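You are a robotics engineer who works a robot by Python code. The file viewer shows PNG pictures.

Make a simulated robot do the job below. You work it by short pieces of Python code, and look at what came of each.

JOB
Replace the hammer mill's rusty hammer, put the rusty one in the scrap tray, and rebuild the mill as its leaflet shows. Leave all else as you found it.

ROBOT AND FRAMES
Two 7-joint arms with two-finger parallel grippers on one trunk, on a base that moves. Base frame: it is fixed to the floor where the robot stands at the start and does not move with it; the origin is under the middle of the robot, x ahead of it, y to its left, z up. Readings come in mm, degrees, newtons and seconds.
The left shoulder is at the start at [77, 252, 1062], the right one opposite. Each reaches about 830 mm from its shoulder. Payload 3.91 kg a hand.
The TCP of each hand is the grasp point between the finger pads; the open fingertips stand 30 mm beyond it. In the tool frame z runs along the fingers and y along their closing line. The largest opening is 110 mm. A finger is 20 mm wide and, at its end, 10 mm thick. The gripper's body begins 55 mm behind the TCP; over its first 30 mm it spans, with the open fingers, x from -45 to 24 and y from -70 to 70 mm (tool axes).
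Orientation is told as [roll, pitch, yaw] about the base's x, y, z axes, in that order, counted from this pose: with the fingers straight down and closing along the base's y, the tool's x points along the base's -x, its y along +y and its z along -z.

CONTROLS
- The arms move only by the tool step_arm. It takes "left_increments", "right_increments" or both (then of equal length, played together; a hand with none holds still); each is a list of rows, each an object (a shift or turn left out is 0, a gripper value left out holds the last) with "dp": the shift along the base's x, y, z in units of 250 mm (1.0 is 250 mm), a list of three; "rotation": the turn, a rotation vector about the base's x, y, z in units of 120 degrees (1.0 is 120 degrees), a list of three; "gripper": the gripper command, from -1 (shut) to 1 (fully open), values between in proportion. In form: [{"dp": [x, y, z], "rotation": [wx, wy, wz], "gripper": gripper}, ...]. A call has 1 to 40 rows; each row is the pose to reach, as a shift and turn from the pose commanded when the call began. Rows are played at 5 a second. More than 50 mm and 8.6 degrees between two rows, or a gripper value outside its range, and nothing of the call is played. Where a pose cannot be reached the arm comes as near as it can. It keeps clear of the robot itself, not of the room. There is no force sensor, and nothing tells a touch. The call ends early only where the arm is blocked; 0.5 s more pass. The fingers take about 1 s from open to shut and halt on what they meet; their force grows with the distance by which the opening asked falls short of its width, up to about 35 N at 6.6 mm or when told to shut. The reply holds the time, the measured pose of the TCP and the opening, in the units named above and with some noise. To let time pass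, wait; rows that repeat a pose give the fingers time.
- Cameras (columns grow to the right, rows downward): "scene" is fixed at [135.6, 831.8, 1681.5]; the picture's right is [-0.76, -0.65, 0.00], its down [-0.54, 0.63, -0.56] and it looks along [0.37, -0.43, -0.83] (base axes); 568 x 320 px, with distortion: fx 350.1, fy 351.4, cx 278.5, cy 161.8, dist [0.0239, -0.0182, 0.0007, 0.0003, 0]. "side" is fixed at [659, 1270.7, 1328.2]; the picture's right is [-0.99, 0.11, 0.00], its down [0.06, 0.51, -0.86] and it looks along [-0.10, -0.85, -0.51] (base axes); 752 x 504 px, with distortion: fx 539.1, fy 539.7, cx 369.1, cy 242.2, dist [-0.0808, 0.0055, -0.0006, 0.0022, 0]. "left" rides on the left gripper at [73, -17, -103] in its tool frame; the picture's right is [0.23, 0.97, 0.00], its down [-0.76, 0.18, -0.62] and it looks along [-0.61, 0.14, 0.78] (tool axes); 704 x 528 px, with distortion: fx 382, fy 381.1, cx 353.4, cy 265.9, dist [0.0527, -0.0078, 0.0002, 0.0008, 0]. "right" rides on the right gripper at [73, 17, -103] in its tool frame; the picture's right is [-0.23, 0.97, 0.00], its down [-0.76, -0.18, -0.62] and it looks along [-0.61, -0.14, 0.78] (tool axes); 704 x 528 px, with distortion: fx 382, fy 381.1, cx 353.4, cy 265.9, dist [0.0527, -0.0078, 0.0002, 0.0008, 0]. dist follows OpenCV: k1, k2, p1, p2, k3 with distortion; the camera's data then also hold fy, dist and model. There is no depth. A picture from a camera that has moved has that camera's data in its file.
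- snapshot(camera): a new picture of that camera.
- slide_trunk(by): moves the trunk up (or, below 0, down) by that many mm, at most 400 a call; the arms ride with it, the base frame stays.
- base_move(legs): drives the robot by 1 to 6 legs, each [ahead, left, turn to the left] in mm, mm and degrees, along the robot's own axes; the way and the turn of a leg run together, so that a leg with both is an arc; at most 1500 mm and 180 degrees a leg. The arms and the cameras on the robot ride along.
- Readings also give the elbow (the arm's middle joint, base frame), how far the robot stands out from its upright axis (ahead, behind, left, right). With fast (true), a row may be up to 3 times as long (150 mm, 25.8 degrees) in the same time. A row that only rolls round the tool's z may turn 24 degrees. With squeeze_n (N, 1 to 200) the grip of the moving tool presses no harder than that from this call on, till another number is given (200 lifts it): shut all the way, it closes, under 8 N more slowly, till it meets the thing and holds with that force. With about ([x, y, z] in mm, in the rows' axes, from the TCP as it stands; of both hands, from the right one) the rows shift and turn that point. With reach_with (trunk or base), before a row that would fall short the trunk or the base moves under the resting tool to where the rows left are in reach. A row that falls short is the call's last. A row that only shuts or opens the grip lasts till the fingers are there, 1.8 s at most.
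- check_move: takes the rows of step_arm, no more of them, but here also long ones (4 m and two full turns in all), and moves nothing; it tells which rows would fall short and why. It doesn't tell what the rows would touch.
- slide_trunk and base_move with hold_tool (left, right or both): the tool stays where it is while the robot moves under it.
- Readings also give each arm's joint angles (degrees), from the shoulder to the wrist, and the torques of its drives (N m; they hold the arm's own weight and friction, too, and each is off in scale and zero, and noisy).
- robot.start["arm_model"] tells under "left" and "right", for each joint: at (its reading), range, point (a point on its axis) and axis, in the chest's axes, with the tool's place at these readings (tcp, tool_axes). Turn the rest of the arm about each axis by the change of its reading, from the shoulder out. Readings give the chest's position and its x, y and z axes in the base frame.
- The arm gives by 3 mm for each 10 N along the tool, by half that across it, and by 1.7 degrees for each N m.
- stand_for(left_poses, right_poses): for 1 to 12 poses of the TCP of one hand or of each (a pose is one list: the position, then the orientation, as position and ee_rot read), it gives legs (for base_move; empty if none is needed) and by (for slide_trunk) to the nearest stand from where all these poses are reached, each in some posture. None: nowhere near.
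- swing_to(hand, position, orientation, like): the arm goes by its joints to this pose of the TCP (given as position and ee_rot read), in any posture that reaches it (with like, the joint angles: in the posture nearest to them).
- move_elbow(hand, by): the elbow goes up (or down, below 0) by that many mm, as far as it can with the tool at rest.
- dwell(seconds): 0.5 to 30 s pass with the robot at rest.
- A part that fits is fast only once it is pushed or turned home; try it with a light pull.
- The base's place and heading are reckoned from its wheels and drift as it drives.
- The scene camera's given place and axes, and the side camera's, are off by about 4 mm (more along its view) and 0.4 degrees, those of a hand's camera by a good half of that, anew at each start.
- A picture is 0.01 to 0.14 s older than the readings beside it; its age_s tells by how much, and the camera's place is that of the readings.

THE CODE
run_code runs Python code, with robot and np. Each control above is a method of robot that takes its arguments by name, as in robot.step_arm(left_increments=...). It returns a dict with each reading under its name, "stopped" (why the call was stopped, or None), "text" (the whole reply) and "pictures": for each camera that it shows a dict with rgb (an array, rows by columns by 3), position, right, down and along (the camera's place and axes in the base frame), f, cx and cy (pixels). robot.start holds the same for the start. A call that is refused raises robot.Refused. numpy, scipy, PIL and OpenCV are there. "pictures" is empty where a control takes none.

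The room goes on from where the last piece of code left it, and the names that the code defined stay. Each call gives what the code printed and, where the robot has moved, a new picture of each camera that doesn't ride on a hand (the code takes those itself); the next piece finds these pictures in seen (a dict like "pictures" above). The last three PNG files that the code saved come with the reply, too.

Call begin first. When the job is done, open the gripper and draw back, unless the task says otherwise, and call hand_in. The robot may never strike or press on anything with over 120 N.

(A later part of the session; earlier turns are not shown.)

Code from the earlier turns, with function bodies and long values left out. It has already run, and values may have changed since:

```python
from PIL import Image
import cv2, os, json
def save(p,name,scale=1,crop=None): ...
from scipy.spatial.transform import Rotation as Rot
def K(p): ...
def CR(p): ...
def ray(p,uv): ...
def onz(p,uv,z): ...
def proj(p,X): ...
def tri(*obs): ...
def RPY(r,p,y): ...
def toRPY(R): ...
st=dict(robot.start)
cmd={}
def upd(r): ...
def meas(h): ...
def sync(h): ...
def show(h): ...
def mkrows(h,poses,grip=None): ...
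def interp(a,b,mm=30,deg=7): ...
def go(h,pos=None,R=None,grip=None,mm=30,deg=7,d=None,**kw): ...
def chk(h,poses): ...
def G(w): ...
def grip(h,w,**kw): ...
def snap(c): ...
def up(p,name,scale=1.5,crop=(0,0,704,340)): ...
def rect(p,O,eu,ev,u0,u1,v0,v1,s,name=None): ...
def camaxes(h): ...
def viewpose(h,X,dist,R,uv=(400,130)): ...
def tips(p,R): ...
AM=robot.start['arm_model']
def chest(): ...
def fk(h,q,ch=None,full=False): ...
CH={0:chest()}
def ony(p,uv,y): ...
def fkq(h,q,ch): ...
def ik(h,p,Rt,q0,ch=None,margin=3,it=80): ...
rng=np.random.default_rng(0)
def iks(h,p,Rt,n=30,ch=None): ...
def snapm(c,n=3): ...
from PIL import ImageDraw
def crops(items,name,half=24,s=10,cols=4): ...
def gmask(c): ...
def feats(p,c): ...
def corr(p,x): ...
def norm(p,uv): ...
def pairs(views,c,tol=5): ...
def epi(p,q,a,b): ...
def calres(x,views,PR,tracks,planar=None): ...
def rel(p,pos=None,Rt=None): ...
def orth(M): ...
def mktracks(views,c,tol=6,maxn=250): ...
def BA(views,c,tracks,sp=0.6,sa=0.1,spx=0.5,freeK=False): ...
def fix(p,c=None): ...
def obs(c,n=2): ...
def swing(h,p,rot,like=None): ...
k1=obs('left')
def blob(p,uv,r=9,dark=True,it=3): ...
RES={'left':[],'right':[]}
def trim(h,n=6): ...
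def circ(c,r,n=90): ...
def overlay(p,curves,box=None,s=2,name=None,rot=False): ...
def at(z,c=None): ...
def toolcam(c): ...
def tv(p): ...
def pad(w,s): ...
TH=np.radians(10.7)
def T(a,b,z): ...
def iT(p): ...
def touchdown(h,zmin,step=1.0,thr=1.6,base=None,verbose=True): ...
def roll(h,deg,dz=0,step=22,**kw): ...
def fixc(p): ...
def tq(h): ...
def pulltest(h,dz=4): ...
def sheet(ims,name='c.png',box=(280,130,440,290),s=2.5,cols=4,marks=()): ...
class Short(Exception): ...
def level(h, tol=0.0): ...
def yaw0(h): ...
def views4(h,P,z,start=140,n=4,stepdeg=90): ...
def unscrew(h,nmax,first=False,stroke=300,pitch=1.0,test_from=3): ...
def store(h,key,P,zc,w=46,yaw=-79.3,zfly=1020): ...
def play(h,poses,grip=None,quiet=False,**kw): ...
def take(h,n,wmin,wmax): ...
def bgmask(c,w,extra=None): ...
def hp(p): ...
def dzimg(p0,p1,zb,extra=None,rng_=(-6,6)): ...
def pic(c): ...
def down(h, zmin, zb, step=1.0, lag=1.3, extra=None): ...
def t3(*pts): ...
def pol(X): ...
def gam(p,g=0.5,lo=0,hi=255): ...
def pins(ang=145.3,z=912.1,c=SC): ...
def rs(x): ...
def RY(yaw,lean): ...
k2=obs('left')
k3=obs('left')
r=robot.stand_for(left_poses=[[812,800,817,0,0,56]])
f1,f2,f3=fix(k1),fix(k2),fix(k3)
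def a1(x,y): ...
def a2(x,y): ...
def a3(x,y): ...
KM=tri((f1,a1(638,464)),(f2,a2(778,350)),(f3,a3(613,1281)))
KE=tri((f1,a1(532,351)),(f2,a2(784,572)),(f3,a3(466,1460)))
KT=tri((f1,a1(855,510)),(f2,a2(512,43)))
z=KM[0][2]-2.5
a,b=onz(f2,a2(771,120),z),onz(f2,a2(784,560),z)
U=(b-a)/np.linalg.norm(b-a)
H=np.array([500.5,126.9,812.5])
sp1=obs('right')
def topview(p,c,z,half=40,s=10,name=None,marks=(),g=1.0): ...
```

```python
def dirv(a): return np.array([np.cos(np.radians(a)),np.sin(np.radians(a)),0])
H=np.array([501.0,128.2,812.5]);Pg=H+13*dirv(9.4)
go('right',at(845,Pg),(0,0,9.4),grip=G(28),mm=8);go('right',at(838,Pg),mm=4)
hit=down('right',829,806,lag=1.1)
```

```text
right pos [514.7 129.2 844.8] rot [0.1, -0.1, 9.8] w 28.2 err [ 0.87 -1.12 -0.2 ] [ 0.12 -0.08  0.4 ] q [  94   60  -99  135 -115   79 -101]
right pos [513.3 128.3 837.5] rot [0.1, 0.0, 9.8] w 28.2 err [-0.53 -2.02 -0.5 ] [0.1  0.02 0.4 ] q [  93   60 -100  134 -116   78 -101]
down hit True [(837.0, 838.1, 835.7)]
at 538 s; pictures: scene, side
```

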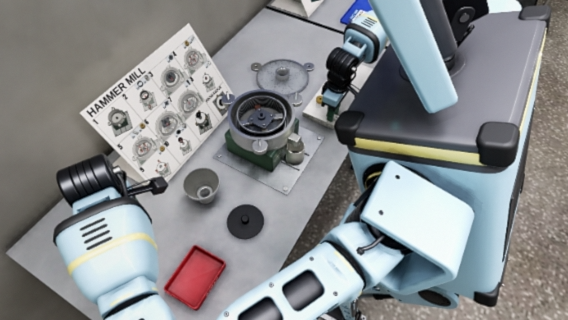

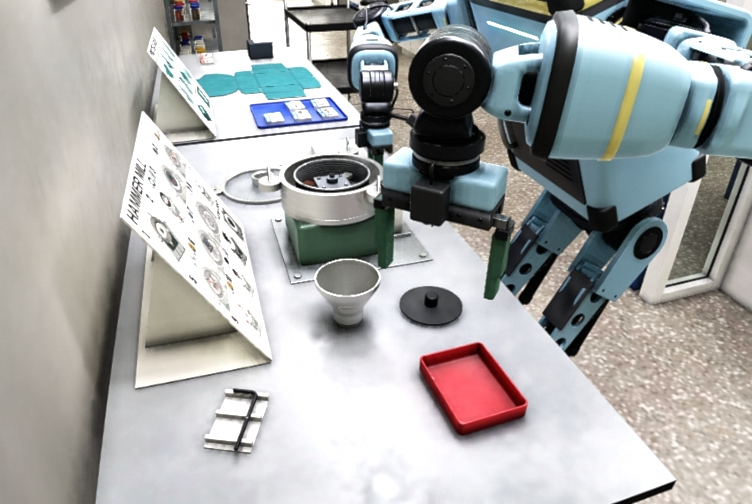

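```python
def dimg(p0,p1,zb,extra=None,init=(0,0,0)):
    q=fixc(p0);m=bgmask(p0['cam'],p0['w'],extra);a,b=hp(p0),hp(p1)
    m[:8]=0;m[:,:8]=0;m[:,-8:]=0
    gx,gy=cv2.Sobel(a,cv2.CV_32F,1,0)/8,cv2.Sobel(a,cv2.CV_32F,0,1)/8
    v,u=np.nonzero((np.hypot(gx,gy)>0.012)&(m>0))
    if len(u)>8000: k=rng.choice(len(u),8000,replace=False);u,v=u[k],v[k]
    d=norm(q,np.c_[u,v])@CR(q).T;X=q['position']+d*((zb-q['position'][2])/d[:,2])[:,None]
    u0=proj(q,X);J=np.stack([proj(q,X-e)-u0 for e in np.eye(3)],-1)
    def r(t):
        uv=(np.c_[u,v]+J@t).astype(np.float32);return cv2.remap(b,uv[:,:1],uv[:,1:],cv2.INTER_CUBIC)[:,0]-a[v,u]
    A=gx[v,u][:,None]*J[:,0]+gy[v,u][:,None]*J[:,1];best=None
    for t in (np.array(init,float),np.zeros(3),np.array(init,float)/2):
        for it in range(15):
            e=r(t);w=1/(1+(e/0.02)**2);t=t-np.linalg.solve((A*w[:,None]).T@A+1e-4*np.eye(3),(A*w[:,None]).T@e)
        c=np.minimum(np.abs(r(t)),0.05).mean()
        if best is None or c<best[0]: best=(c,t)
    return best[1]
def down(h,zmin,zb,step=1.0,lag=1.6,extra=None,win=4):
    p0=obs(h,1);z0=cmd[h][0][2];tot=np.zeros(3);log=[];n0=len(RES[h]);hit=False;ref=(p0,tot);gaps=[0]
    while cmd[h][0][2]-step>=zmin-1e-6:
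        go(h,d=(0,0,-step),quiet=True);p=pic(h);d=dimg(ref[0],p,zb,extra,tot-ref[1]+(0,0,-step));tot=ref[1]+d
        if np.linalg.norm(d)>2.5: ref=(p,tot)
        real=z0+tot[2];gap=real-cmd[h][0][2];gaps.append(gap);log.append('%.1f:%.1f(%.1f,%.1f|%.1f)'%(cmd[h][0][2],real,tot[0],tot[1],meas(h)[0][2]))
        if gap-min(gaps[-win:])>lag: hit=True;break
    del RES[h][n0:];print('down hit',hit,' '.join(log));return (z0+tot[2]) if hit else None
go('right',d=(0,0,3));zc=down('right',829,806)
```

```text
right pos [514.7 129.2 839.6] rot [0.1, -0.1, 9.8] w 28.2 err [ 0.87 -1.12 -0.4 ] [ 0.12 -0.08  0.4 ] q [  93   60  -99  134 -116   78 -101]
down hit True 839.0:839.4(0.1,0.1|839.0) 838.0:838.9(0.0,0.1|839.0) 837.0:838.2(-0.2,0.6|837.2) 836.0:837.4(-0.4,0.8|837.3) 835.0:836.3(-0.4,0.8|835.9) 834.0:835.2(-0.3,0.8|834.8) 833.0:834.8(-0.3,0.8|834.3) 832.0:834.5(-0.0,0.6|834.3) 831.0:834.5(-0.0,0.6|834.3)
at 543 s; pictures: scene, side
```

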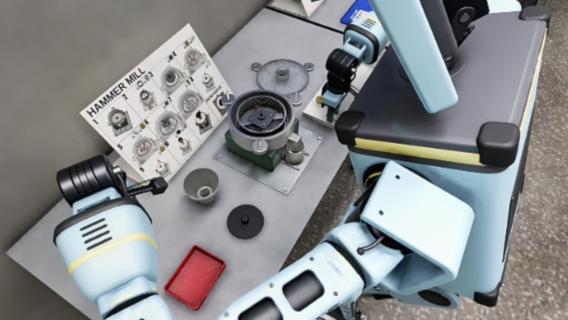

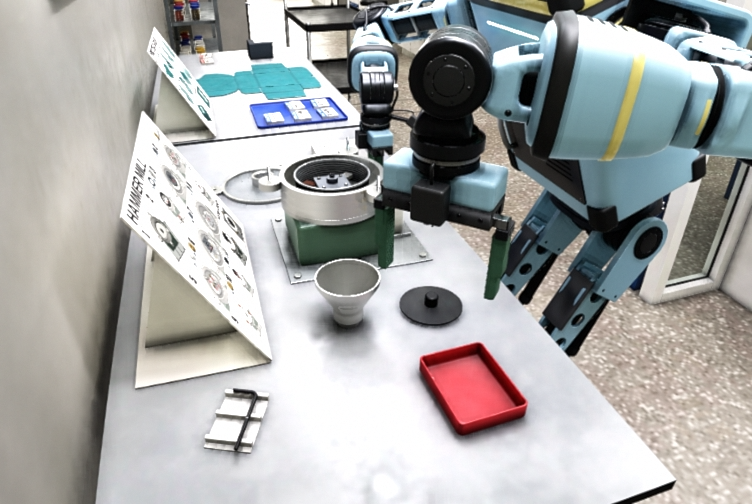

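```python
go('right',at(835.3,Pg));take('right',15,12.5,17);ims=[obs('right')]
go('right',d=(0,0,10),mm=3);ims.append(obs('right'))
for k in range(3): upd(robot.dwell(seconds=3));ims.append(obs('right'));print(st['right_width'])
go('right',d=(0,0,15),mm=8);go('right',d=(0,0,-15),mm=8);ims.append(obs('right'))
sheet(ims,box=(300,140,420,270),s=4,cols=3,marks=[[13,0,22]])
```

```text
right pos [515.1 129.9 835.4] rot [0.1, -0.3, 9.7] w 28.4 err [ 1.27 -0.42  0.1 ] [ 0.15 -0.28  0.3 ] q [  94   60 -101  134 -117   77 -101]
grip 15.2
right pos [514.  131.5 846.2] rot [0.1, -0.3, 9.7] w 15.2 err [0.17 1.18 0.9 ] [ 0.15 -0.28  0.3 ] q [  95   60 -100  135 -115   78 -101]
15.2
15.2
15.2
right pos [513.4 131.2 860.7] rot [0.1, -0.3, 9.7] w 15.2 err [-0.43  0.88  0.4 ] [ 0.15 -0.28  0.3 ] q [  96   61  -99  136 -113   80 -101]
right pos [513.4 131.8 845. ] rot [0.1, -0.3, 9.7] w 15.2 err [-0.43  1.48 -0.3 ] [ 0.15 -0.28  0.3 ] q [  94   60 -100  135 -115   79 -101]
at 560 s; pictures: scene, side, c.png
```

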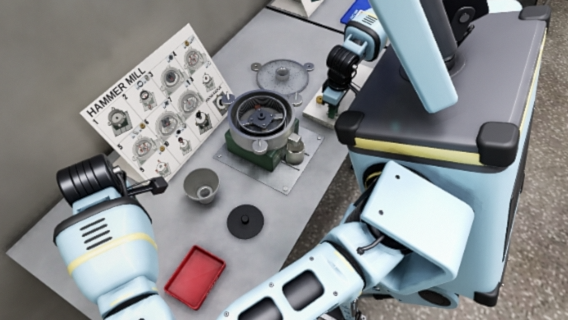

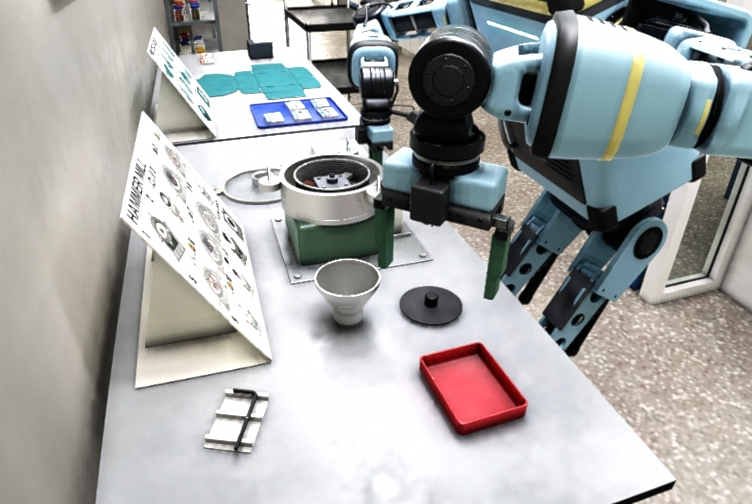

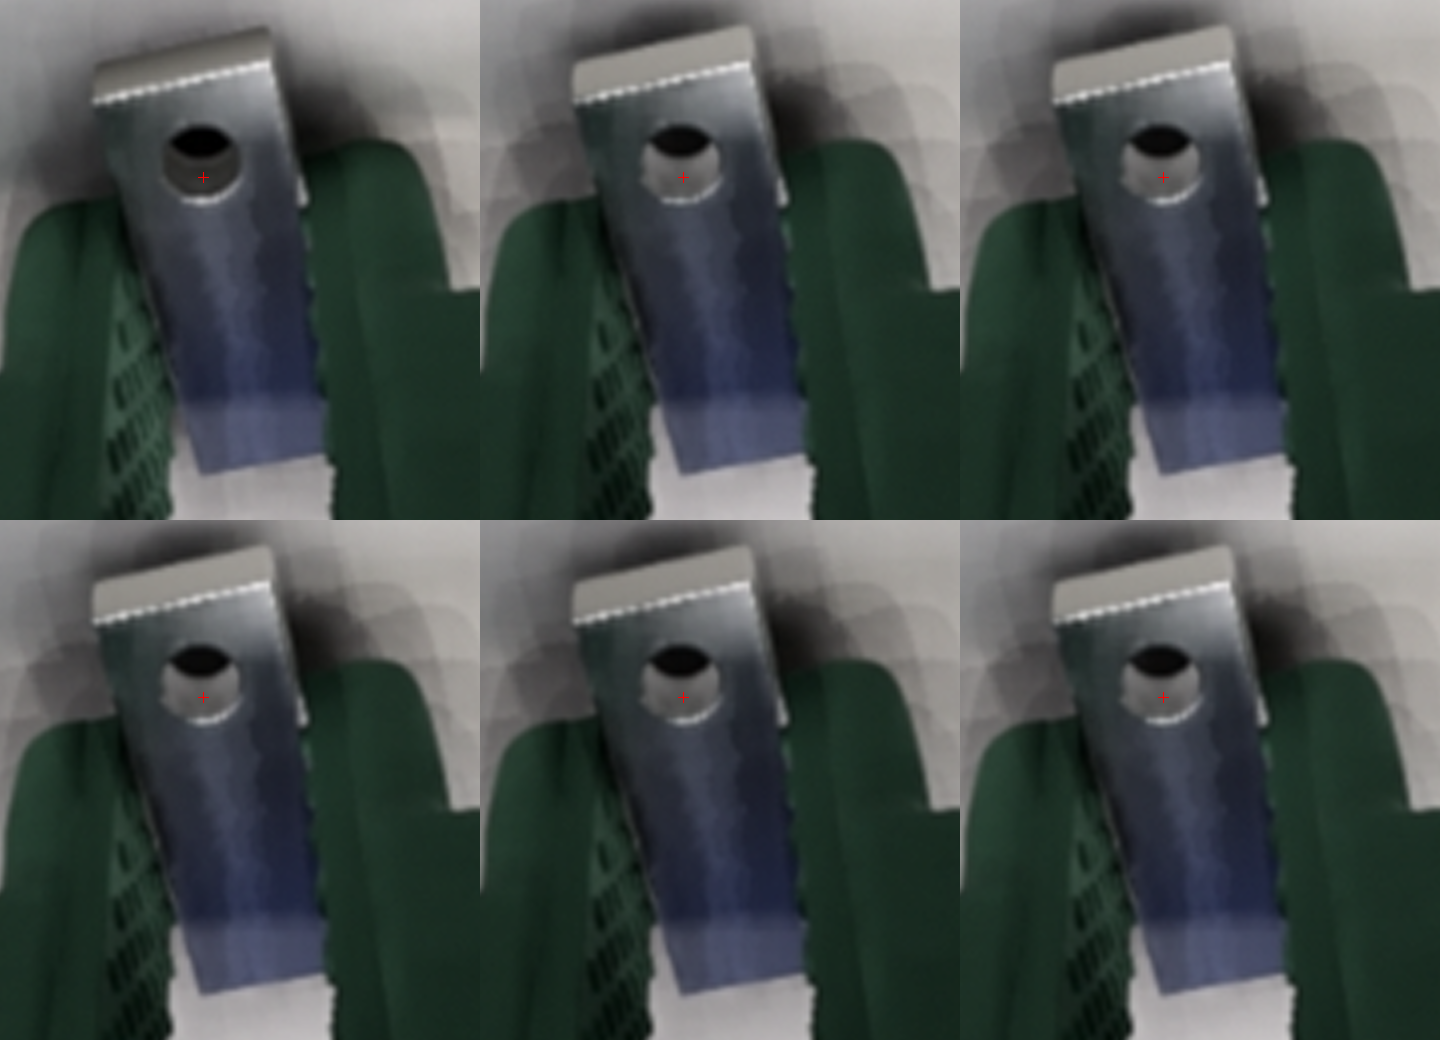

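```python
SP=T(300,130,0)
chk('right',[(T(330,-240,960),(0,0,10.7)),(T(320,0,960),(0,0,10.7)),(at(960,SP),(0,0,10.7)),(at(812,SP),(0,0,10.7))])
for z in(960,812): print(ik('left',at(z,SP),RPY(0,0,10.7),[110,53,-105,129,-102,78,-102]))
```

```text
every row is in reach
(array([115.3 ,  38.21, -97.69, 140.1 , -93.7 ,  84.61, -78.24]), 0.0)
(array([  98.03,   35.82, -111.13,  130.35, -119.41,   76.27,  -79.72]), 0.0)
at 560 s; pictures: scene, side
```

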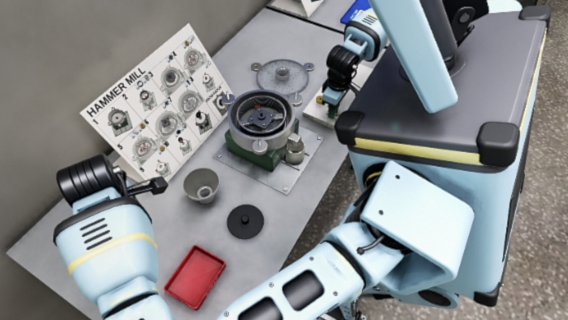

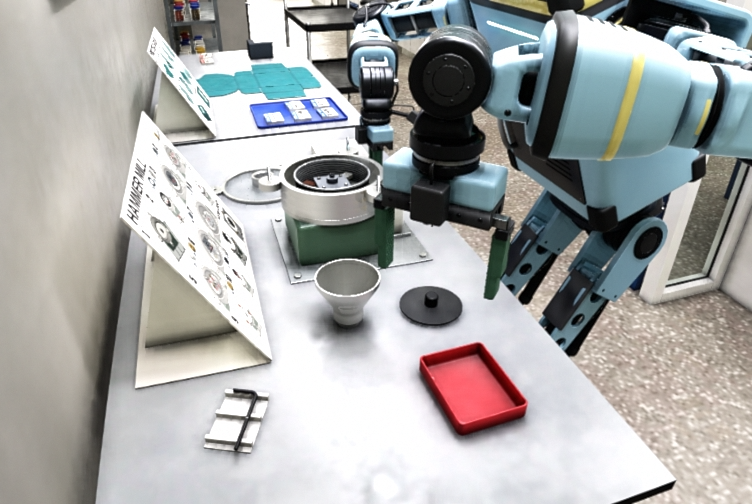

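```python
go('right',T(328,-240,960),(0,0,10.7),mm=15);go('right',T(320,0,960),mm=20);go('right',at(960,SP),mm=20)
q,e=ik('right',at(812,SP),RPY(0,0,10.7),st['right_joint angles']);print(q,e,[iT(x).round() for x in fkq('right',q,chest())[2][3:]])
go('right',at(870,SP),mm=15)
print([iT(x).round() for x in fkq('right',st['right_joint angles'],chest())[2][3:]])
```

```text
right pos [518.4 130.5 959.5] rot [0.0, -0.1, 10.7] w 15.2 err [ 0.44  0.43 -0.5 ] [ 0.02 -0.1  -0.  ] q [ 108   63  -90  140  -95   89 -102]
right pos [465.4 363.8 958.7] rot [0.0, -0.1, 10.7] w 15.2 err [-0.14 -0.61 -1.3 ] [ 0.02 -0.1  -0.  ] q [108  14 -90 121 -95  92 -72]
right pos [420.8 488.4 960.4] rot [0.0, -0.1, 10.7] w 15.2 err [-0.95 -0.04  0.4 ] [ 0.02 -0.1  -0.  ] q [108  -9 -90 101 -95  92 -70]
[  94.95   -9.89 -104.91   92.47 -108.56   79.64  -73.42] 0.0 [array([ 358., -166., 1067.]), array([ 359.,  -67., 1040.]), array([ 300.,  130., 1002.]), array([300., 130., 947.])]
right pos [420.9 487.2 870.4] rot [0.0, 0.0, 10.7] w 15.2 err [-0.85 -1.24  0.4 ] [ 0.  0. -0.] q [ 100   -9 -100   97 -104   85  -72]
[array([ 368., -169., 1097.]), array([ 365.,  -68., 1080.]), array([ 299.,  129., 1060.]), array([ 299.,  129., 1005.])]
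at 568 s; pictures: scene, side
```

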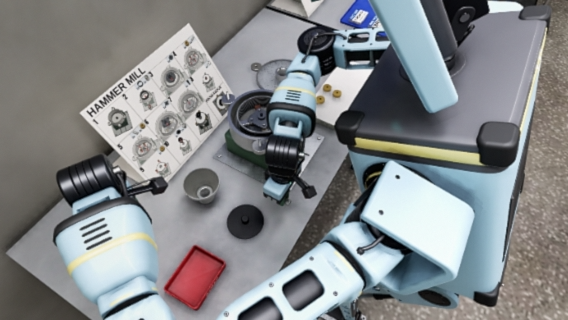

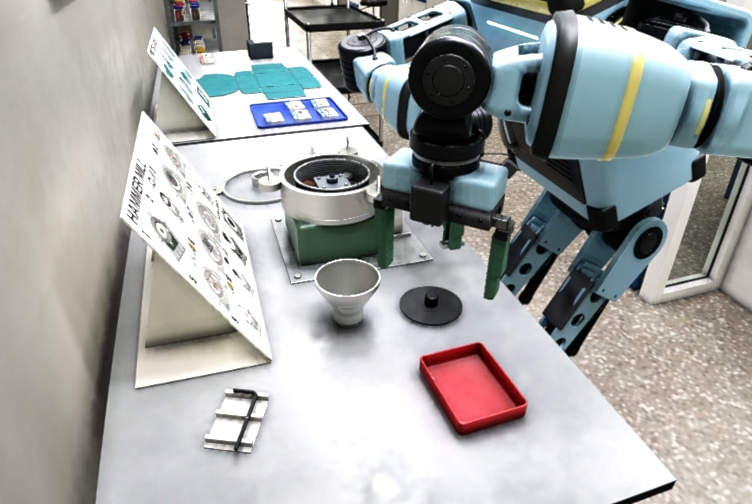

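```python
go('right',at(835,SP),mm=12);go('right',at(819,SP),mm=6)
zc=down('right',808,784,extra=[[x,y,z] for x in(-25,25) for y in(-12,12) for z in(15,34)])
```

```text
right pos [419.9 488.6 834.4] rot [-0.2, -0.1, 10.8] w 15.2 err [-1.85  0.16 -0.6 ] [-0.18 -0.14  0.1 ] q [  97  -10 -103   95 -107   82  -72]
right pos [422.3 488.  817.9] rot [-0.2, 0.0, 10.7] w 15.2 err [ 0.55 -0.44 -1.1 ] [-0.2  -0.04 -0.  ] q [  96  -10 -104   94 -108   80  -73]
down hit True 818.0:818.6(0.1,-0.0|817.4) 817.0:817.3(-0.2,0.5|816.8) 816.0:816.6(-0.7,1.0|816.8) 815.0:816.1(-0.4,0.9|814.8) 814.0:814.8(-0.5,0.9|814.5) 813.0:813.5(-0.5,0.9|812.6) 812.0:811.5(-0.6,0.9|811.9) 811.0:811.9(-0.5,1.0|811.8) 810.0:811.3(-0.6,1.3|810.8)
at 575 s; pictures: scene, side
```

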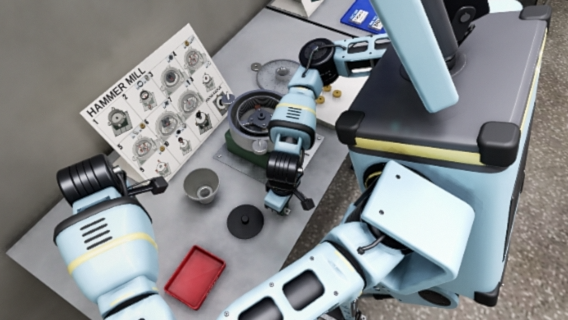

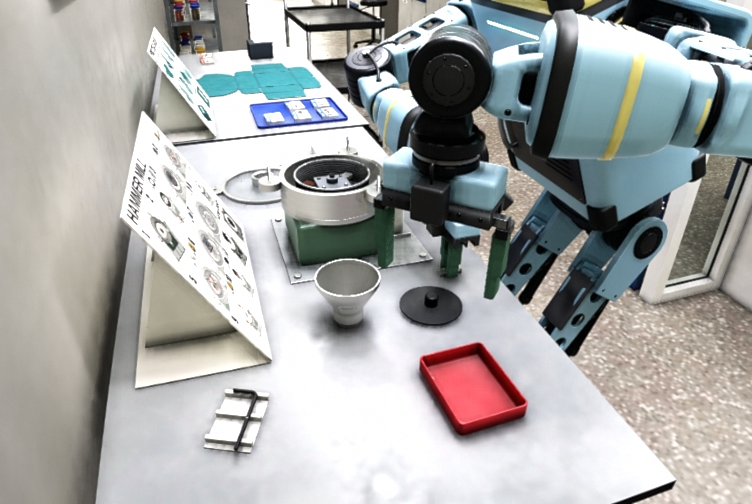

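```python
go('right',at(812.5,SP));grip('right',28);go('right',d=(0,0,40),mm=10);sp2=obs('right')
go('right',at(1000,SP),mm=20);go('right',T(350,-100,1040));go('right',T(430,-330,1100),(0,0,-79.3),deg=8)
go('left',T(500,430,1100))
print(st['trunk travel left (down, up)'])
r=upd(robot.slide_trunk(by=-100));print(r['text']);sync('left');sync('right');RES['left'].clear();RES['right'].clear()
topview(fixc(sp2),SP,789,35,10,'c.png');
```

```text
right pos [421.4 488.  813.4] rot [-0.1, 0.0, 10.8] w 15.2 err [-0.35 -0.44  0.9 ] [-0.1  -0.02  0.1 ] q [  95  -10 -105   93 -108   80  -73]
right pos [421.5 487.9 813.5] rot [-0.1, 0.0, 10.6] w 28.1 err [-0.25 -0.54  1.  ] [-0.1  -0.02 -0.1 ] q [  95  -10 -105   93 -108   80  -73]
right pos [422.1 489.1 852.5] rot [-0.1, 0.0, 10.6] w 28.1 err [0.35 0.66 0.  ] [-0.1  -0.02 -0.1 ] q [  99  -10 -101   96 -105   83  -72]
right pos [421.5 486.4 999.9] rot [-0.1, 0.0, 10.6] w 28.1 err [-0.25 -2.04 -0.1 ] [-0.1  -0.02 -0.1 ] q [111  -9 -86 101 -91  95 -70]
right pos [ 512.7  272.5 1041.1] rot [0.2, -0.2, 10.8] w 28.1 err [-0.88  0.78  1.1 ] [ 0.23 -0.16  0.1 ] q [113  32 -78 128 -83  99 -84]
right pos [ 634.    59.4 1101.4] rot [0.1, 0.1, -78.9] w 28.1 err [-0.89 -1.17  1.4 ] [ 0.12 -0.08  0.4 ] q [117  65 -75 114 -80 106 -40]
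left pos [ 564.8  820.6 1098.8] rot [0.0, 0.2, 55.7] w 109.9 err [ 2.23  0.24 -1.2 ] [-0.03  0.26 -0.07] q [ 128   64  -92   90  -83  102 -108]
[-433.0, 81.0]
clock: 587.6
left_position: [564.2, 820.9, 1000.7]
left_ee_rot: [0.3, 0.0, 55.8]
left_width: 109.9
left_joint angles: [114.0, 63.9, -58.5, 94.7, -91.7, 114.8, -105.7]
left_joint torques: [13.14, 0.38, 6.25, 0.11, 0.11, -0.02, -0.34]
left_elbow: [292.4, 880.8, 1060.0]
right_position: [634.2, 61.2, 1000.0]
right_ee_rot: [0.3, 0.1, -79.2]
right_width: 28.1
right_joint angles: [111.2, 64.0, -54.7, 118.2, -81.6, 114.6, -35.3]
right_joint torques: [8.56, 2.5, 8.05, -0.6, -0.16, 0.0, -0.1]
right_elbow: [492.6, -181.3, 1054.3]
trunk travel left (down, up): [-333.0, 181.0]
robot x, y, heading: [151.1, 304.9, 10.7]
stands out: [560.0, 310.0, 613.0, 617.0]
chest position: [208.3, 316.5, 1081.1]
chest axes: [[0.8355, 0.1607, -0.5254], [-0.1889, 0.982, 0.0001], [0.516, 0.0992, 0.8508]]
at 588 s; pictures: scene, side, c.png
```

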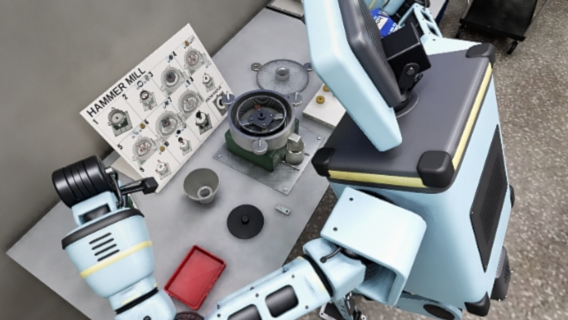

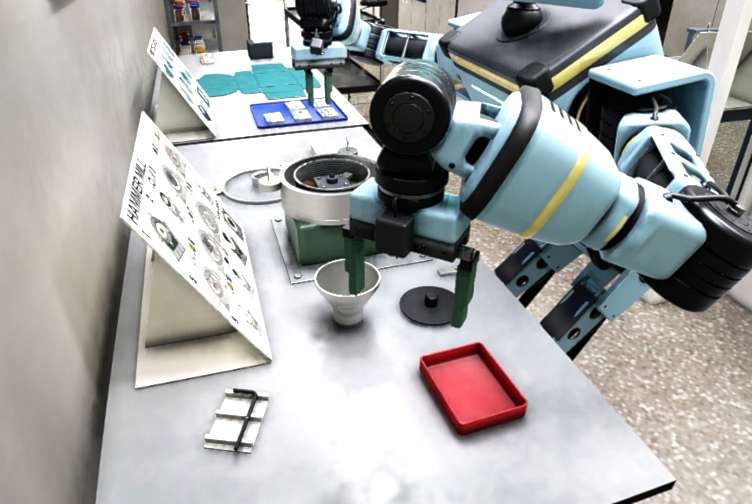

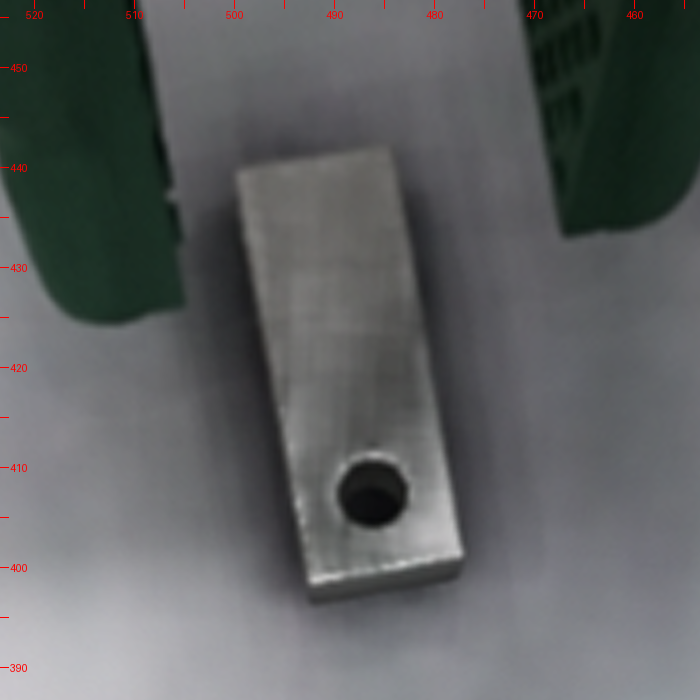

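```python
SPH=np.array([407.6,486.2,789.]);SPA=9.8
upd(robot.move_elbow(hand='left',by=90));sync('left');show('left')
KC=np.array([747.5,760.3,793.]);KG=KC+U*59
go('left',(680,820,950),(0,0,77.2),grip=G(30));go('left',at(900,KG));go('left',at(870,KG));go('left',at(850,KG),mm=10);trim('left',4)
go('left',at(845,KG),(0,0,77.2))
k4=obs('left');topview(gam(fixc(k4),0.7),KG-U*10,793,50,9,'c.png',[KC,KG,np.array([KC,KC+U*92.5])]);
```

```text
left pos [563.4, 819.9, 1000.7] rot [0.3, 0.0, 55.8] w 109.9 q [153.1, 65.5, -110.9, 94.7, -76.8, 97.1, -107.5] stopped None t 589.6
left pos [679.5 822.1 948.9] rot [0.0, -0.1, 77.2] w 60.8 err [-0.5  2.1 -1.1] [ 0.1  -0.02 -0.  ] q [ 141   46 -112   67  -75   88  -96]
left pos [760.2 818.7 899.7] rot [0.0, 0.0, 77.3] w 30.0 err [-0.41  0.87 -0.3 ] [-0.   0.   0.1] q [ 128   26 -109   29  -72   87 -112]
left pos [761.2 817.  868.7] rot [-0.1, -0.2, 77.4] w 30.0 err [ 0.59 -0.83 -1.3 ] [ 0.17 -0.14  0.2 ] q [ 126   26 -109   29  -73   84 -111]
left pos [762.  819.  848.8] rot [-0.1, -0.2, 77.3] w 30.0 err [ 1.39  1.17 -1.2 ] [ 0.17 -0.14  0.1 ] q [ 123   26 -109   29  -73   82 -112]
trim [ 0.27  0.83 -0.97  0.11 -0.08  0.1 ]
left pos [760.5 818.9 845.2] rot [-0.2, 0.4, 77.0] w 30.0 err [-0.11  1.07  0.2 ] [-0.43 -0.11 -0.2 ] q [ 123   25 -109   28  -73   82 -113]
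at 595 s; pictures: scene, side, c.png
```

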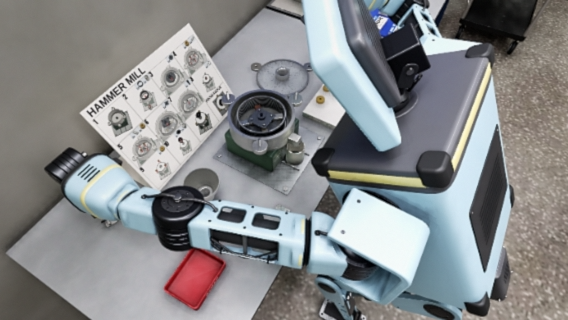

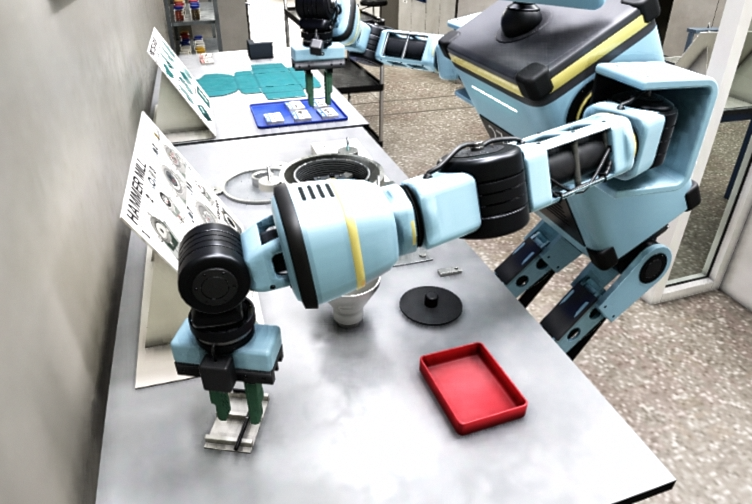

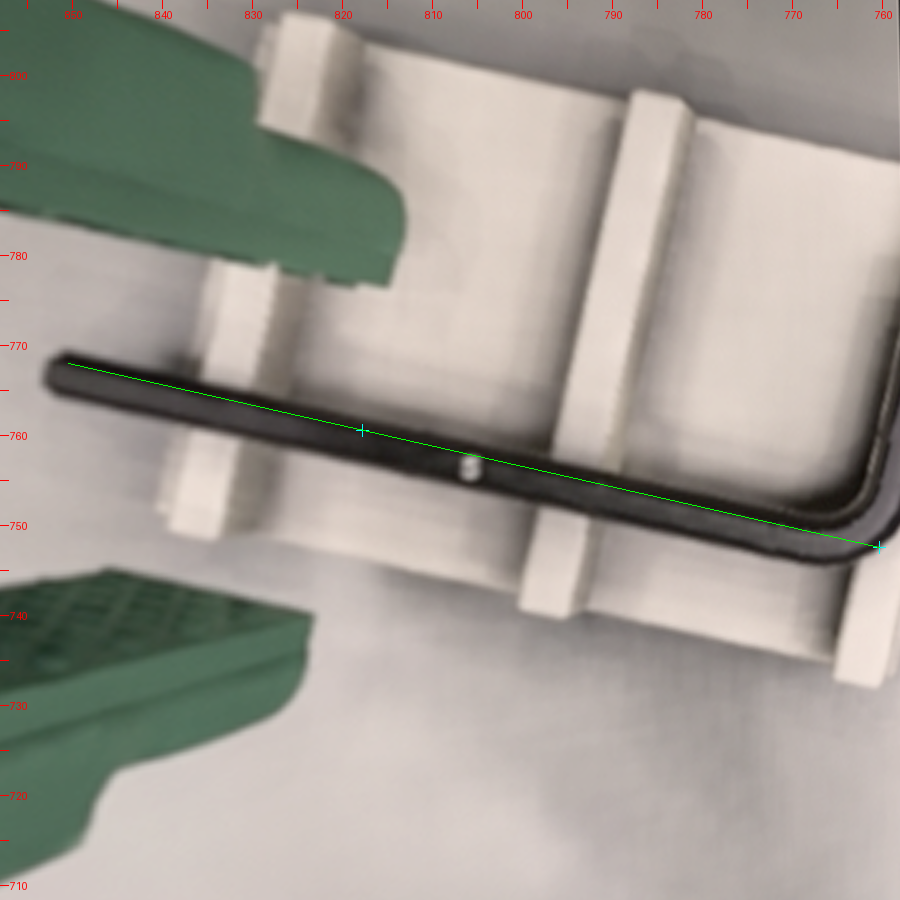

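```python
KC=KC+(-1.0,0.2,0);KG=KC+U*57
go('left',at(835,KG),grip=G(20),mm=5);go('left',at(817,KG),mm=4);k5=obs('left');KEY_REST=cmd['left']
take('left',20,2,8);k6=obs('left')
go('left',d=(0,0,15),mm=3);k7=obs('left')
sheet([gam(p,0.7) for p in(k5,k6,k7)],box=(200,0,440,280),s=2.3,cols=3)
```

```text
left pos [759.4 815.6 835.1] rot [-0.1, 0.2, 77.0] w 19.7 err [ 0.24 -0.48  0.1 ] [-0.22 -0.05 -0.2 ] q [ 122   26 -109   30  -73   81 -111]
left pos [758.3 817.  817.4] rot [-0.2, 0.4, 77.0] w 19.7 err [-0.86  0.92  0.4 ] [-0.43 -0.11 -0.2 ] q [ 120   25 -109   28  -73   80 -112]
grip 4.5
left pos [760.1 815.6 832. ] rot [-0.2, 0.2, 77.1] w 4.5 err [ 0.94 -0.48  0.  ] [-0.24 -0.15 -0.1 ] q [ 122   26 -108   29  -73   81 -112]
at 602 s; pictures: scene, side, c.png
```

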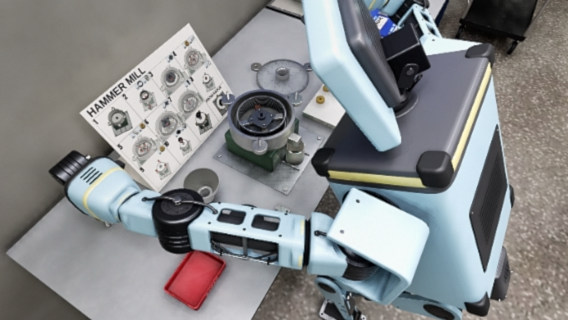

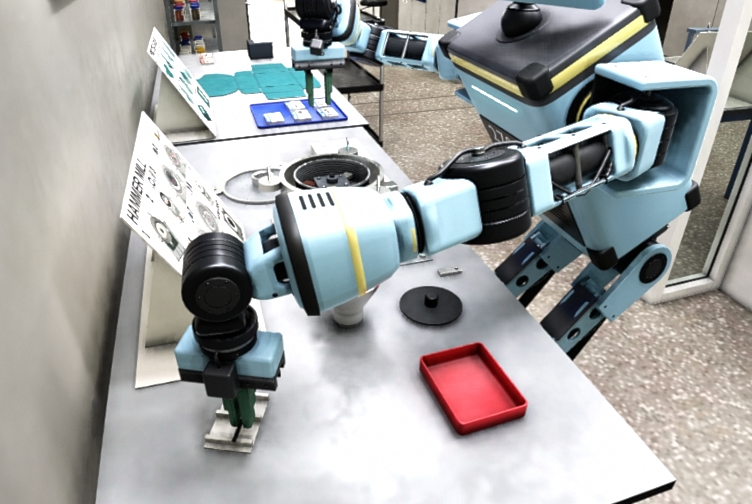

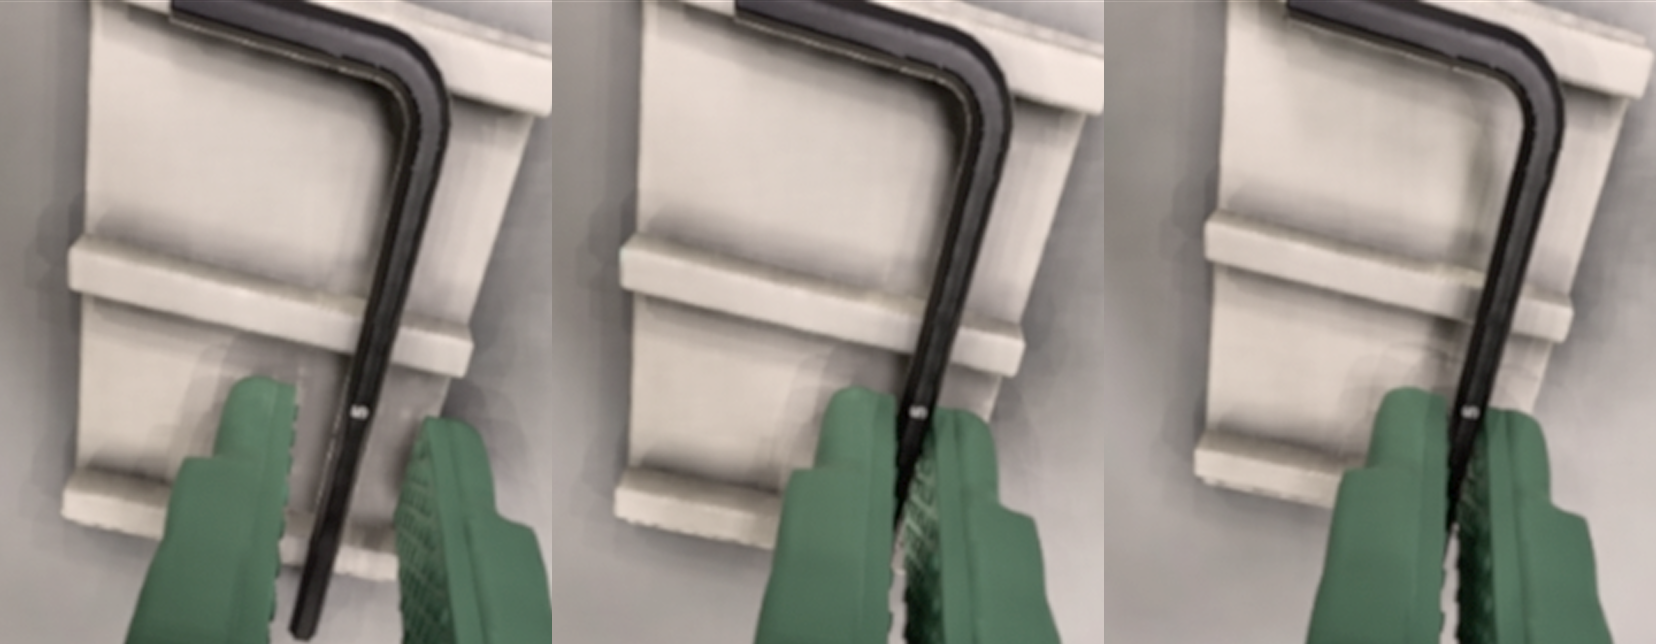

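```python
go('left',at(880,KG),mm=10);go('left',T(540,400,920),(0,0,60),mm=20)
r=upd(robot.slide_trunk(by=95));sync('left');sync('right');RES['left'].clear();RES['right'].clear();show('left');show('right')
def Rpres(dang):
    d=dirv(10.7+dang);y=np.array([0,0,1.]);return np.c_[np.cross(y,d),y,d]
def margin(h,q): rg=np.array(AM[h]['range']);return np.minimum(q-rg[:,0],rg[:,1]-q).min()
def trackik(h,poses,q=None):
    q=np.array(st[h+'_joint angles']) if q is None else q;worst=0;mm_=99
    for p,Rm in poses:
        q,e=ik(h,p,Rm,q);worst=max(worst,e);mm_=min(mm_,margin(h,q))
    return q,worst,mm_
for (a,b,z) in [(450,130,1010),(500,150,1010),(420,150,980)]:
  for dang in(-90,-65,-45,-20):
    Rl=Rpres(dang);cor=T(a,b,z);pl=cor-Rl@np.array([57,0,24.])
    q,e,m=trackik('left',interp(cmd['left'],(pl,Rl)))
    yr=10.7+dang+90+180;Rr=RPY(0,0,yr);pr=cor-Rr@np.array([7,0,15.])
    q2,e2,m2=trackik('right',interp(cmd['right'],(pr,Rr)))
    print((a,b,z),dang,q.round(),round(e),round(m),iT(fkq('left',q,chest())[2][3]).round(),'|',q2.round(),round(e2),round(m2))
```

```text
left pos [760.9 817.2 880.8] rot [-0.2, 0.2, 77.1] w 4.5 err [1.74 1.12 0.8 ] [-0.24 -0.15 -0.1 ] q [ 126   26 -108   29  -74   86 -112]
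left pos [607.7 797.9 920.5] rot [0.0, 0.4, 59.8] w 4.5 err [ 0.26 -0.41  0.5 ] [-0.35  0.2  -0.2 ] q [ 143   59 -113   91  -79   85 -102]
left pos [607.8, 799.5, 1014.5] rot [-0.3, 0.2, 59.8] w 4.5 q [108.0, 57.3, -75.5, 86.0, -93.4, 99.4, -103.1] stopped None t 607.3
right pos [634.9, 60.8, 1093.7] rot [0.2, 0.1, -79.3] w 28.1 q [102.6, 61.6, -55.0, 114.3, -84.2, 114.9, -37.5] stopped None t 607.3
(450, 130, 1010) -90 [ 72.  68. -70. 117. -11.  42. -15.] 0 6 [ 174.  551. 1076.] | [110.  -9. -78.  75. -96. 102.  84.] 0 3
(450, 130, 1010) -65 [ 49.  68. -54. 135.   1.   6. -34.] 0 9 [ 134.  553. 1043.] | [110.  -9. -78.  75. -97. 102.  59.] 0 3
(450, 130, 1010) -45 [ 32.  52. -41. 141. -12. -20. -35.] 11 3 [108. 504. 954.] | [110.  -9. -77.  76. -97. 102.  38.] 0 3
(450, 130, 1010) -20 [ 142.  -11. -144.  141. -161.  112. -109.] 48 3 [ 351.  174. 1301.] | [110.  -8. -77.  75. -97. 102.  13.] 0 3
(500, 150, 1010) -90 [ 74.  64. -68. 106. -13.  50. -11.] 0 4 [ 195.  539. 1067.] | [112. -16. -77.  55. -99. 100.  71.] 0 3
(500, 150, 1010) -65 [ 58.  67. -58. 125.  -4.  13. -24.] 0 10 [ 155.  549. 1051.] | [112. -16. -77.  56. -99. 100.  46.] 0 3
(500, 150, 1010) -45 [ 42.  56. -45. 136. -10. -18. -28.] 0 8 [139. 518. 983.] | [112. -16. -77.  56. -99. 100.  26.] 0 3
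(500, 150, 1010) -20 [ 145.   -3. -144.  139. -161.  104. -114.] 65 3 [ 351.  216. 1319.] | [112. -16. -77.  56. -99. 100.   1.] 0 3
(420, 150, 980) -90 [ 68.  72. -73. 119.  -7.  45. -25.] 0 7 [ 149.  562. 1082.] | [107. -12. -79.  78. -99. 100.  88.] 0 3
(420, 150, 980) -65 [ 38.  73. -51. 135.  22.  12. -61.] 0 9 [ 104.  563. 1055.] | [107. -11. -79.  78. -99. 100.  63.] 0 3
(420, 150, 980) -45 [ 10.  47. -25. 141.  14. -10. -70.] 12 3 [ 27. 487. 931.] | [107. -11. -79.  78. -99. 100.  43.] 0 3
(420, 150, 980) -20 [ 137.  -10. -144.  141. -161.  112. -111.] 70 3 [ 364.  181. 1274.] | [107. -11. -79.  78. -99. 100.  18.] 0 3
at 607 s; pictures: scene, side
```

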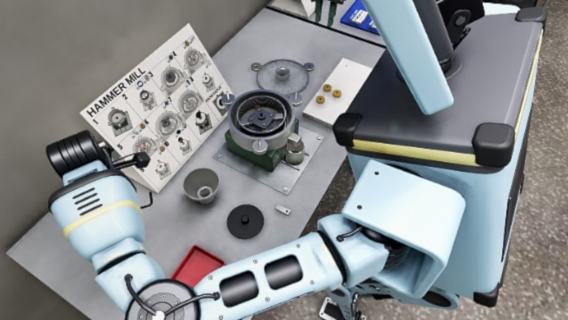

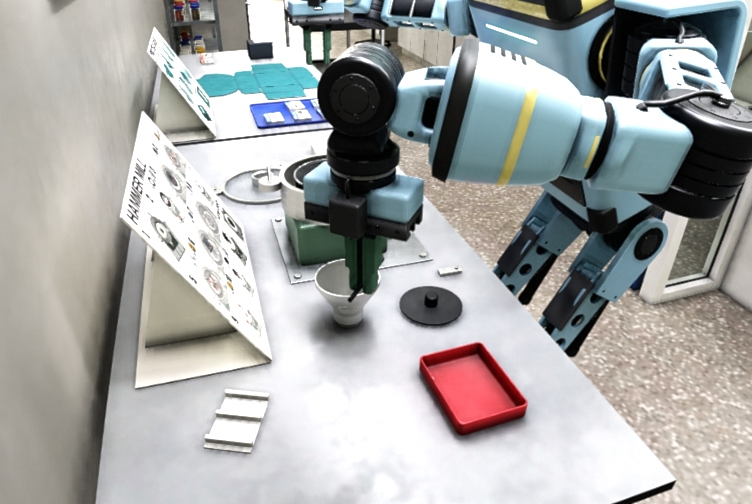

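```python
upd(robot.move_elbow(hand='right',by=80));sync('right');show('right')
HO=T(450,125,1010);Rl=Rpres(-90);PL_=HO-Rl@np.array([57,0,24.])
chk('left',interp(cmd['left'],(PL_,Rl)))
go('left',PL_+T(0,60,0)-T(0,0,0),Rl,mm=20,deg=6);go('left',PL_+T(0,30,0)-T(0,0,0),mm=15);go('left',PL_,mm=10)
Rr=RPY(0,0,190.7);PR_=HO-Rr@np.array([7,0,15.])
go('right',T(450,-200,1090),(0,0,-120),grip=G(36));go('right',T(445,0,1080),Rr);go('right',T(443,60,1070));
chk('right',[(PR_+(0,0,50),Rr),(PR_+(0,0,25),Rr),(PR_,Rr)])
a=obs('left');b=obs('right');save(np.vstack([gam(a,0.7)['rgb'][:340],gam(b,0.7)['rgb'][:340]]),'c.png',1.6)
```

```text
right pos [634.9, 61.0, 1094.2] rot [0.0, 0.0, -79.2] w 28.1 q [132.3, 65.4, -93.7, 114.1, -76.8, 99.4, -40.3] stopped None t 609.1
every row is in reach
left pos [ 499.2  582.5 1010.7] rot [90.3, -0.3, -169.1] w 4.5 err [ 0.74 -0.83  0.7 ] [-0.35  0.24  0.2 ] q [ 73  74 -74 113  -5  52 -21]
left pos [ 503.6  552.4 1010.4] rot [90.3, -0.3, -169.2] w 4.5 err [-0.43 -1.45  0.4 ] [-0.35  0.24  0.1 ] q [ 73  70 -74 115  -7  47 -19]
left pos [ 509.   523.1 1010.5] rot [90.4, -0.1, -169.2] w 4.5 err [-0.6  -1.28  0.5 ] [-0.41  0.02  0.1 ] q [ 74  67 -74 117  -9  42 -18]
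right pos [ 631.6  193.  1092.2] rot [0.2, -0.3, -119.9] w 36.2 err [1.19 0.97 2.2 ] [-0.36 -0.02  0.1 ] q [130  45 -94 110 -75  94  16]
right pos [ 586.8  387.8 1081.6] rot [0.2, 0.1, -169.1] w 36.2 err [-1.56  0.18  1.6 ] [-0.18 -0.14  0.2 ] q [132  13 -97  96 -72  86  81]
right pos [ 574.4  446.5 1069.6] rot [0.2, 0.1, -169.0] w 36.2 err [-0.86  0.29 -0.4 ] [-0.18 -0.14  0.3 ] q [130   3 -97  87 -72  86  82]
every row is in reach
at 622 s; pictures: scene, side, c.png
```

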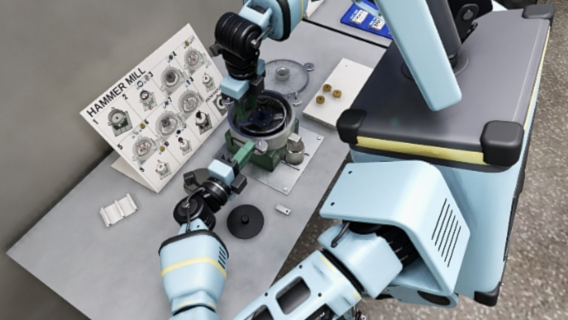

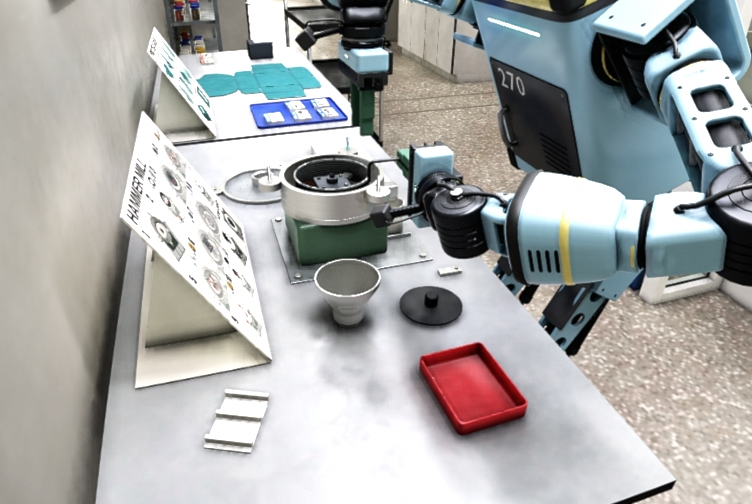

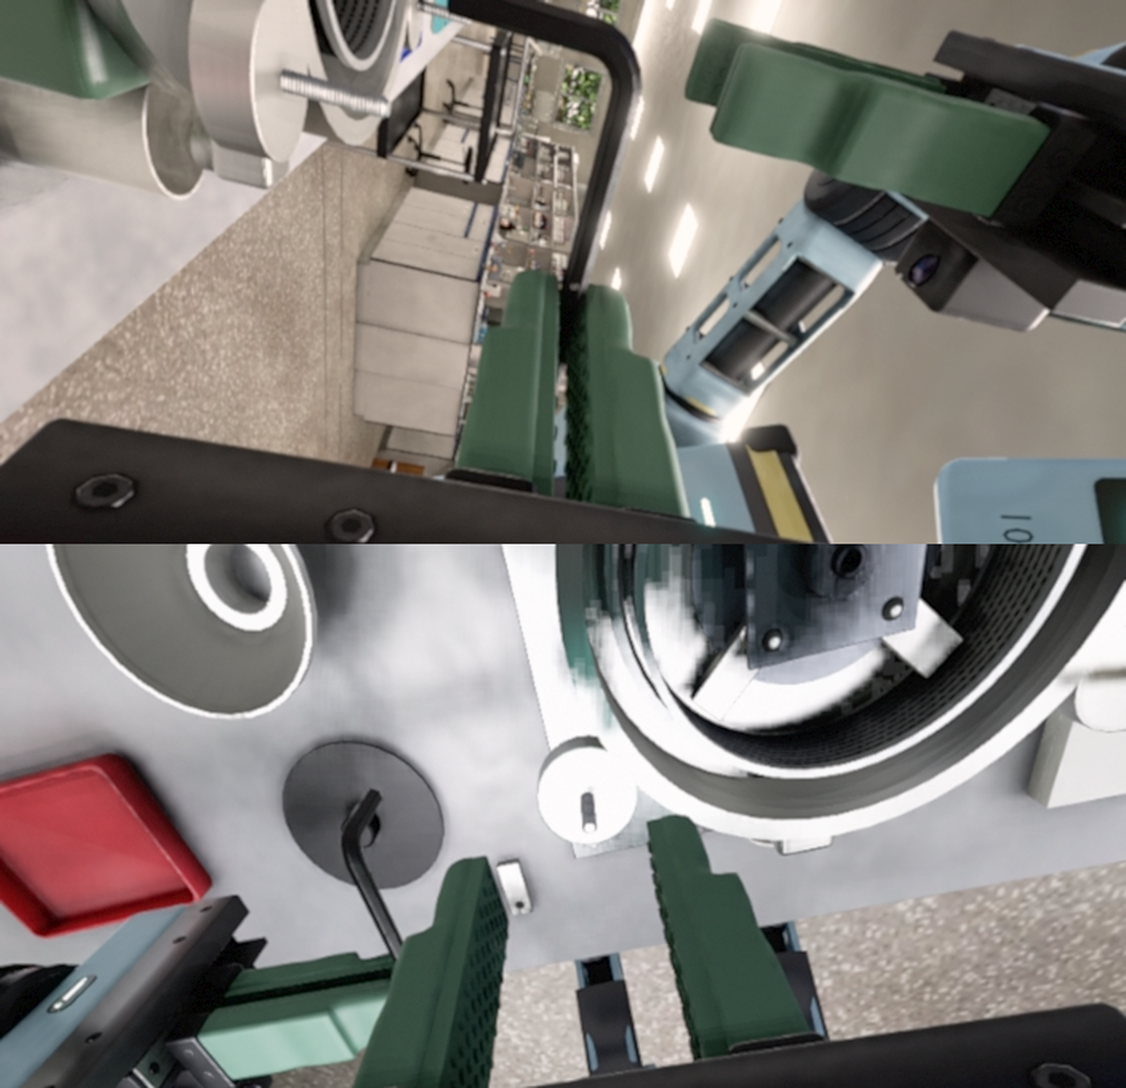

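```python
def keycurve(cor,u,s,Ls=33,Ll=92.5,r=8):
    a=np.linspace(0,np.pi/2,8);arc=[cor+r*(u+s)-r*(u*np.cos(t)+s*np.sin(t)) for t in a]
    return np.array([cor+s*Ls]+arc+[cor+u*Ll])
def keyL(pose=None):
    p,Rm=pose or cmd['left'];return p+Rm@KL,-Rm[:,0],-Rm[:,1]
KL=np.array([57,0,24.])
PR_=HO-Rr@np.array([7.5,0,10.])
go('right',PR_+(0,0,60),mm=15);go('right',PR_+(0,0,40),mm=10)
a=obs('left');b=obs('right');kc=keycurve(*keyL())
save(np.hstack([overlay(gam(fixc(a),0.7),[kc],(260,0,480,240),4),overlay(gam(fixc(b),0.7),[kc],(260,110,450,350),4)]),'c.png')
```

```text
right pos [ 560.4  510.5 1081.2] rot [0.1, 0.2, -169.0] w 36.2 err [-2.3   0.52  1.2 ] [-0.06 -0.22  0.3 ] q [130  -8 -95  73 -71  88  80]
right pos [ 562.4  511.7 1061.3] rot [0.0, 0.3, -169.1] w 36.2 err [-0.3   1.72  1.3 ] [ 0.06 -0.29  0.2 ] q [128  -8 -97  74 -72  86  81]
at 625 s; pictures: scene, side, c.png
```

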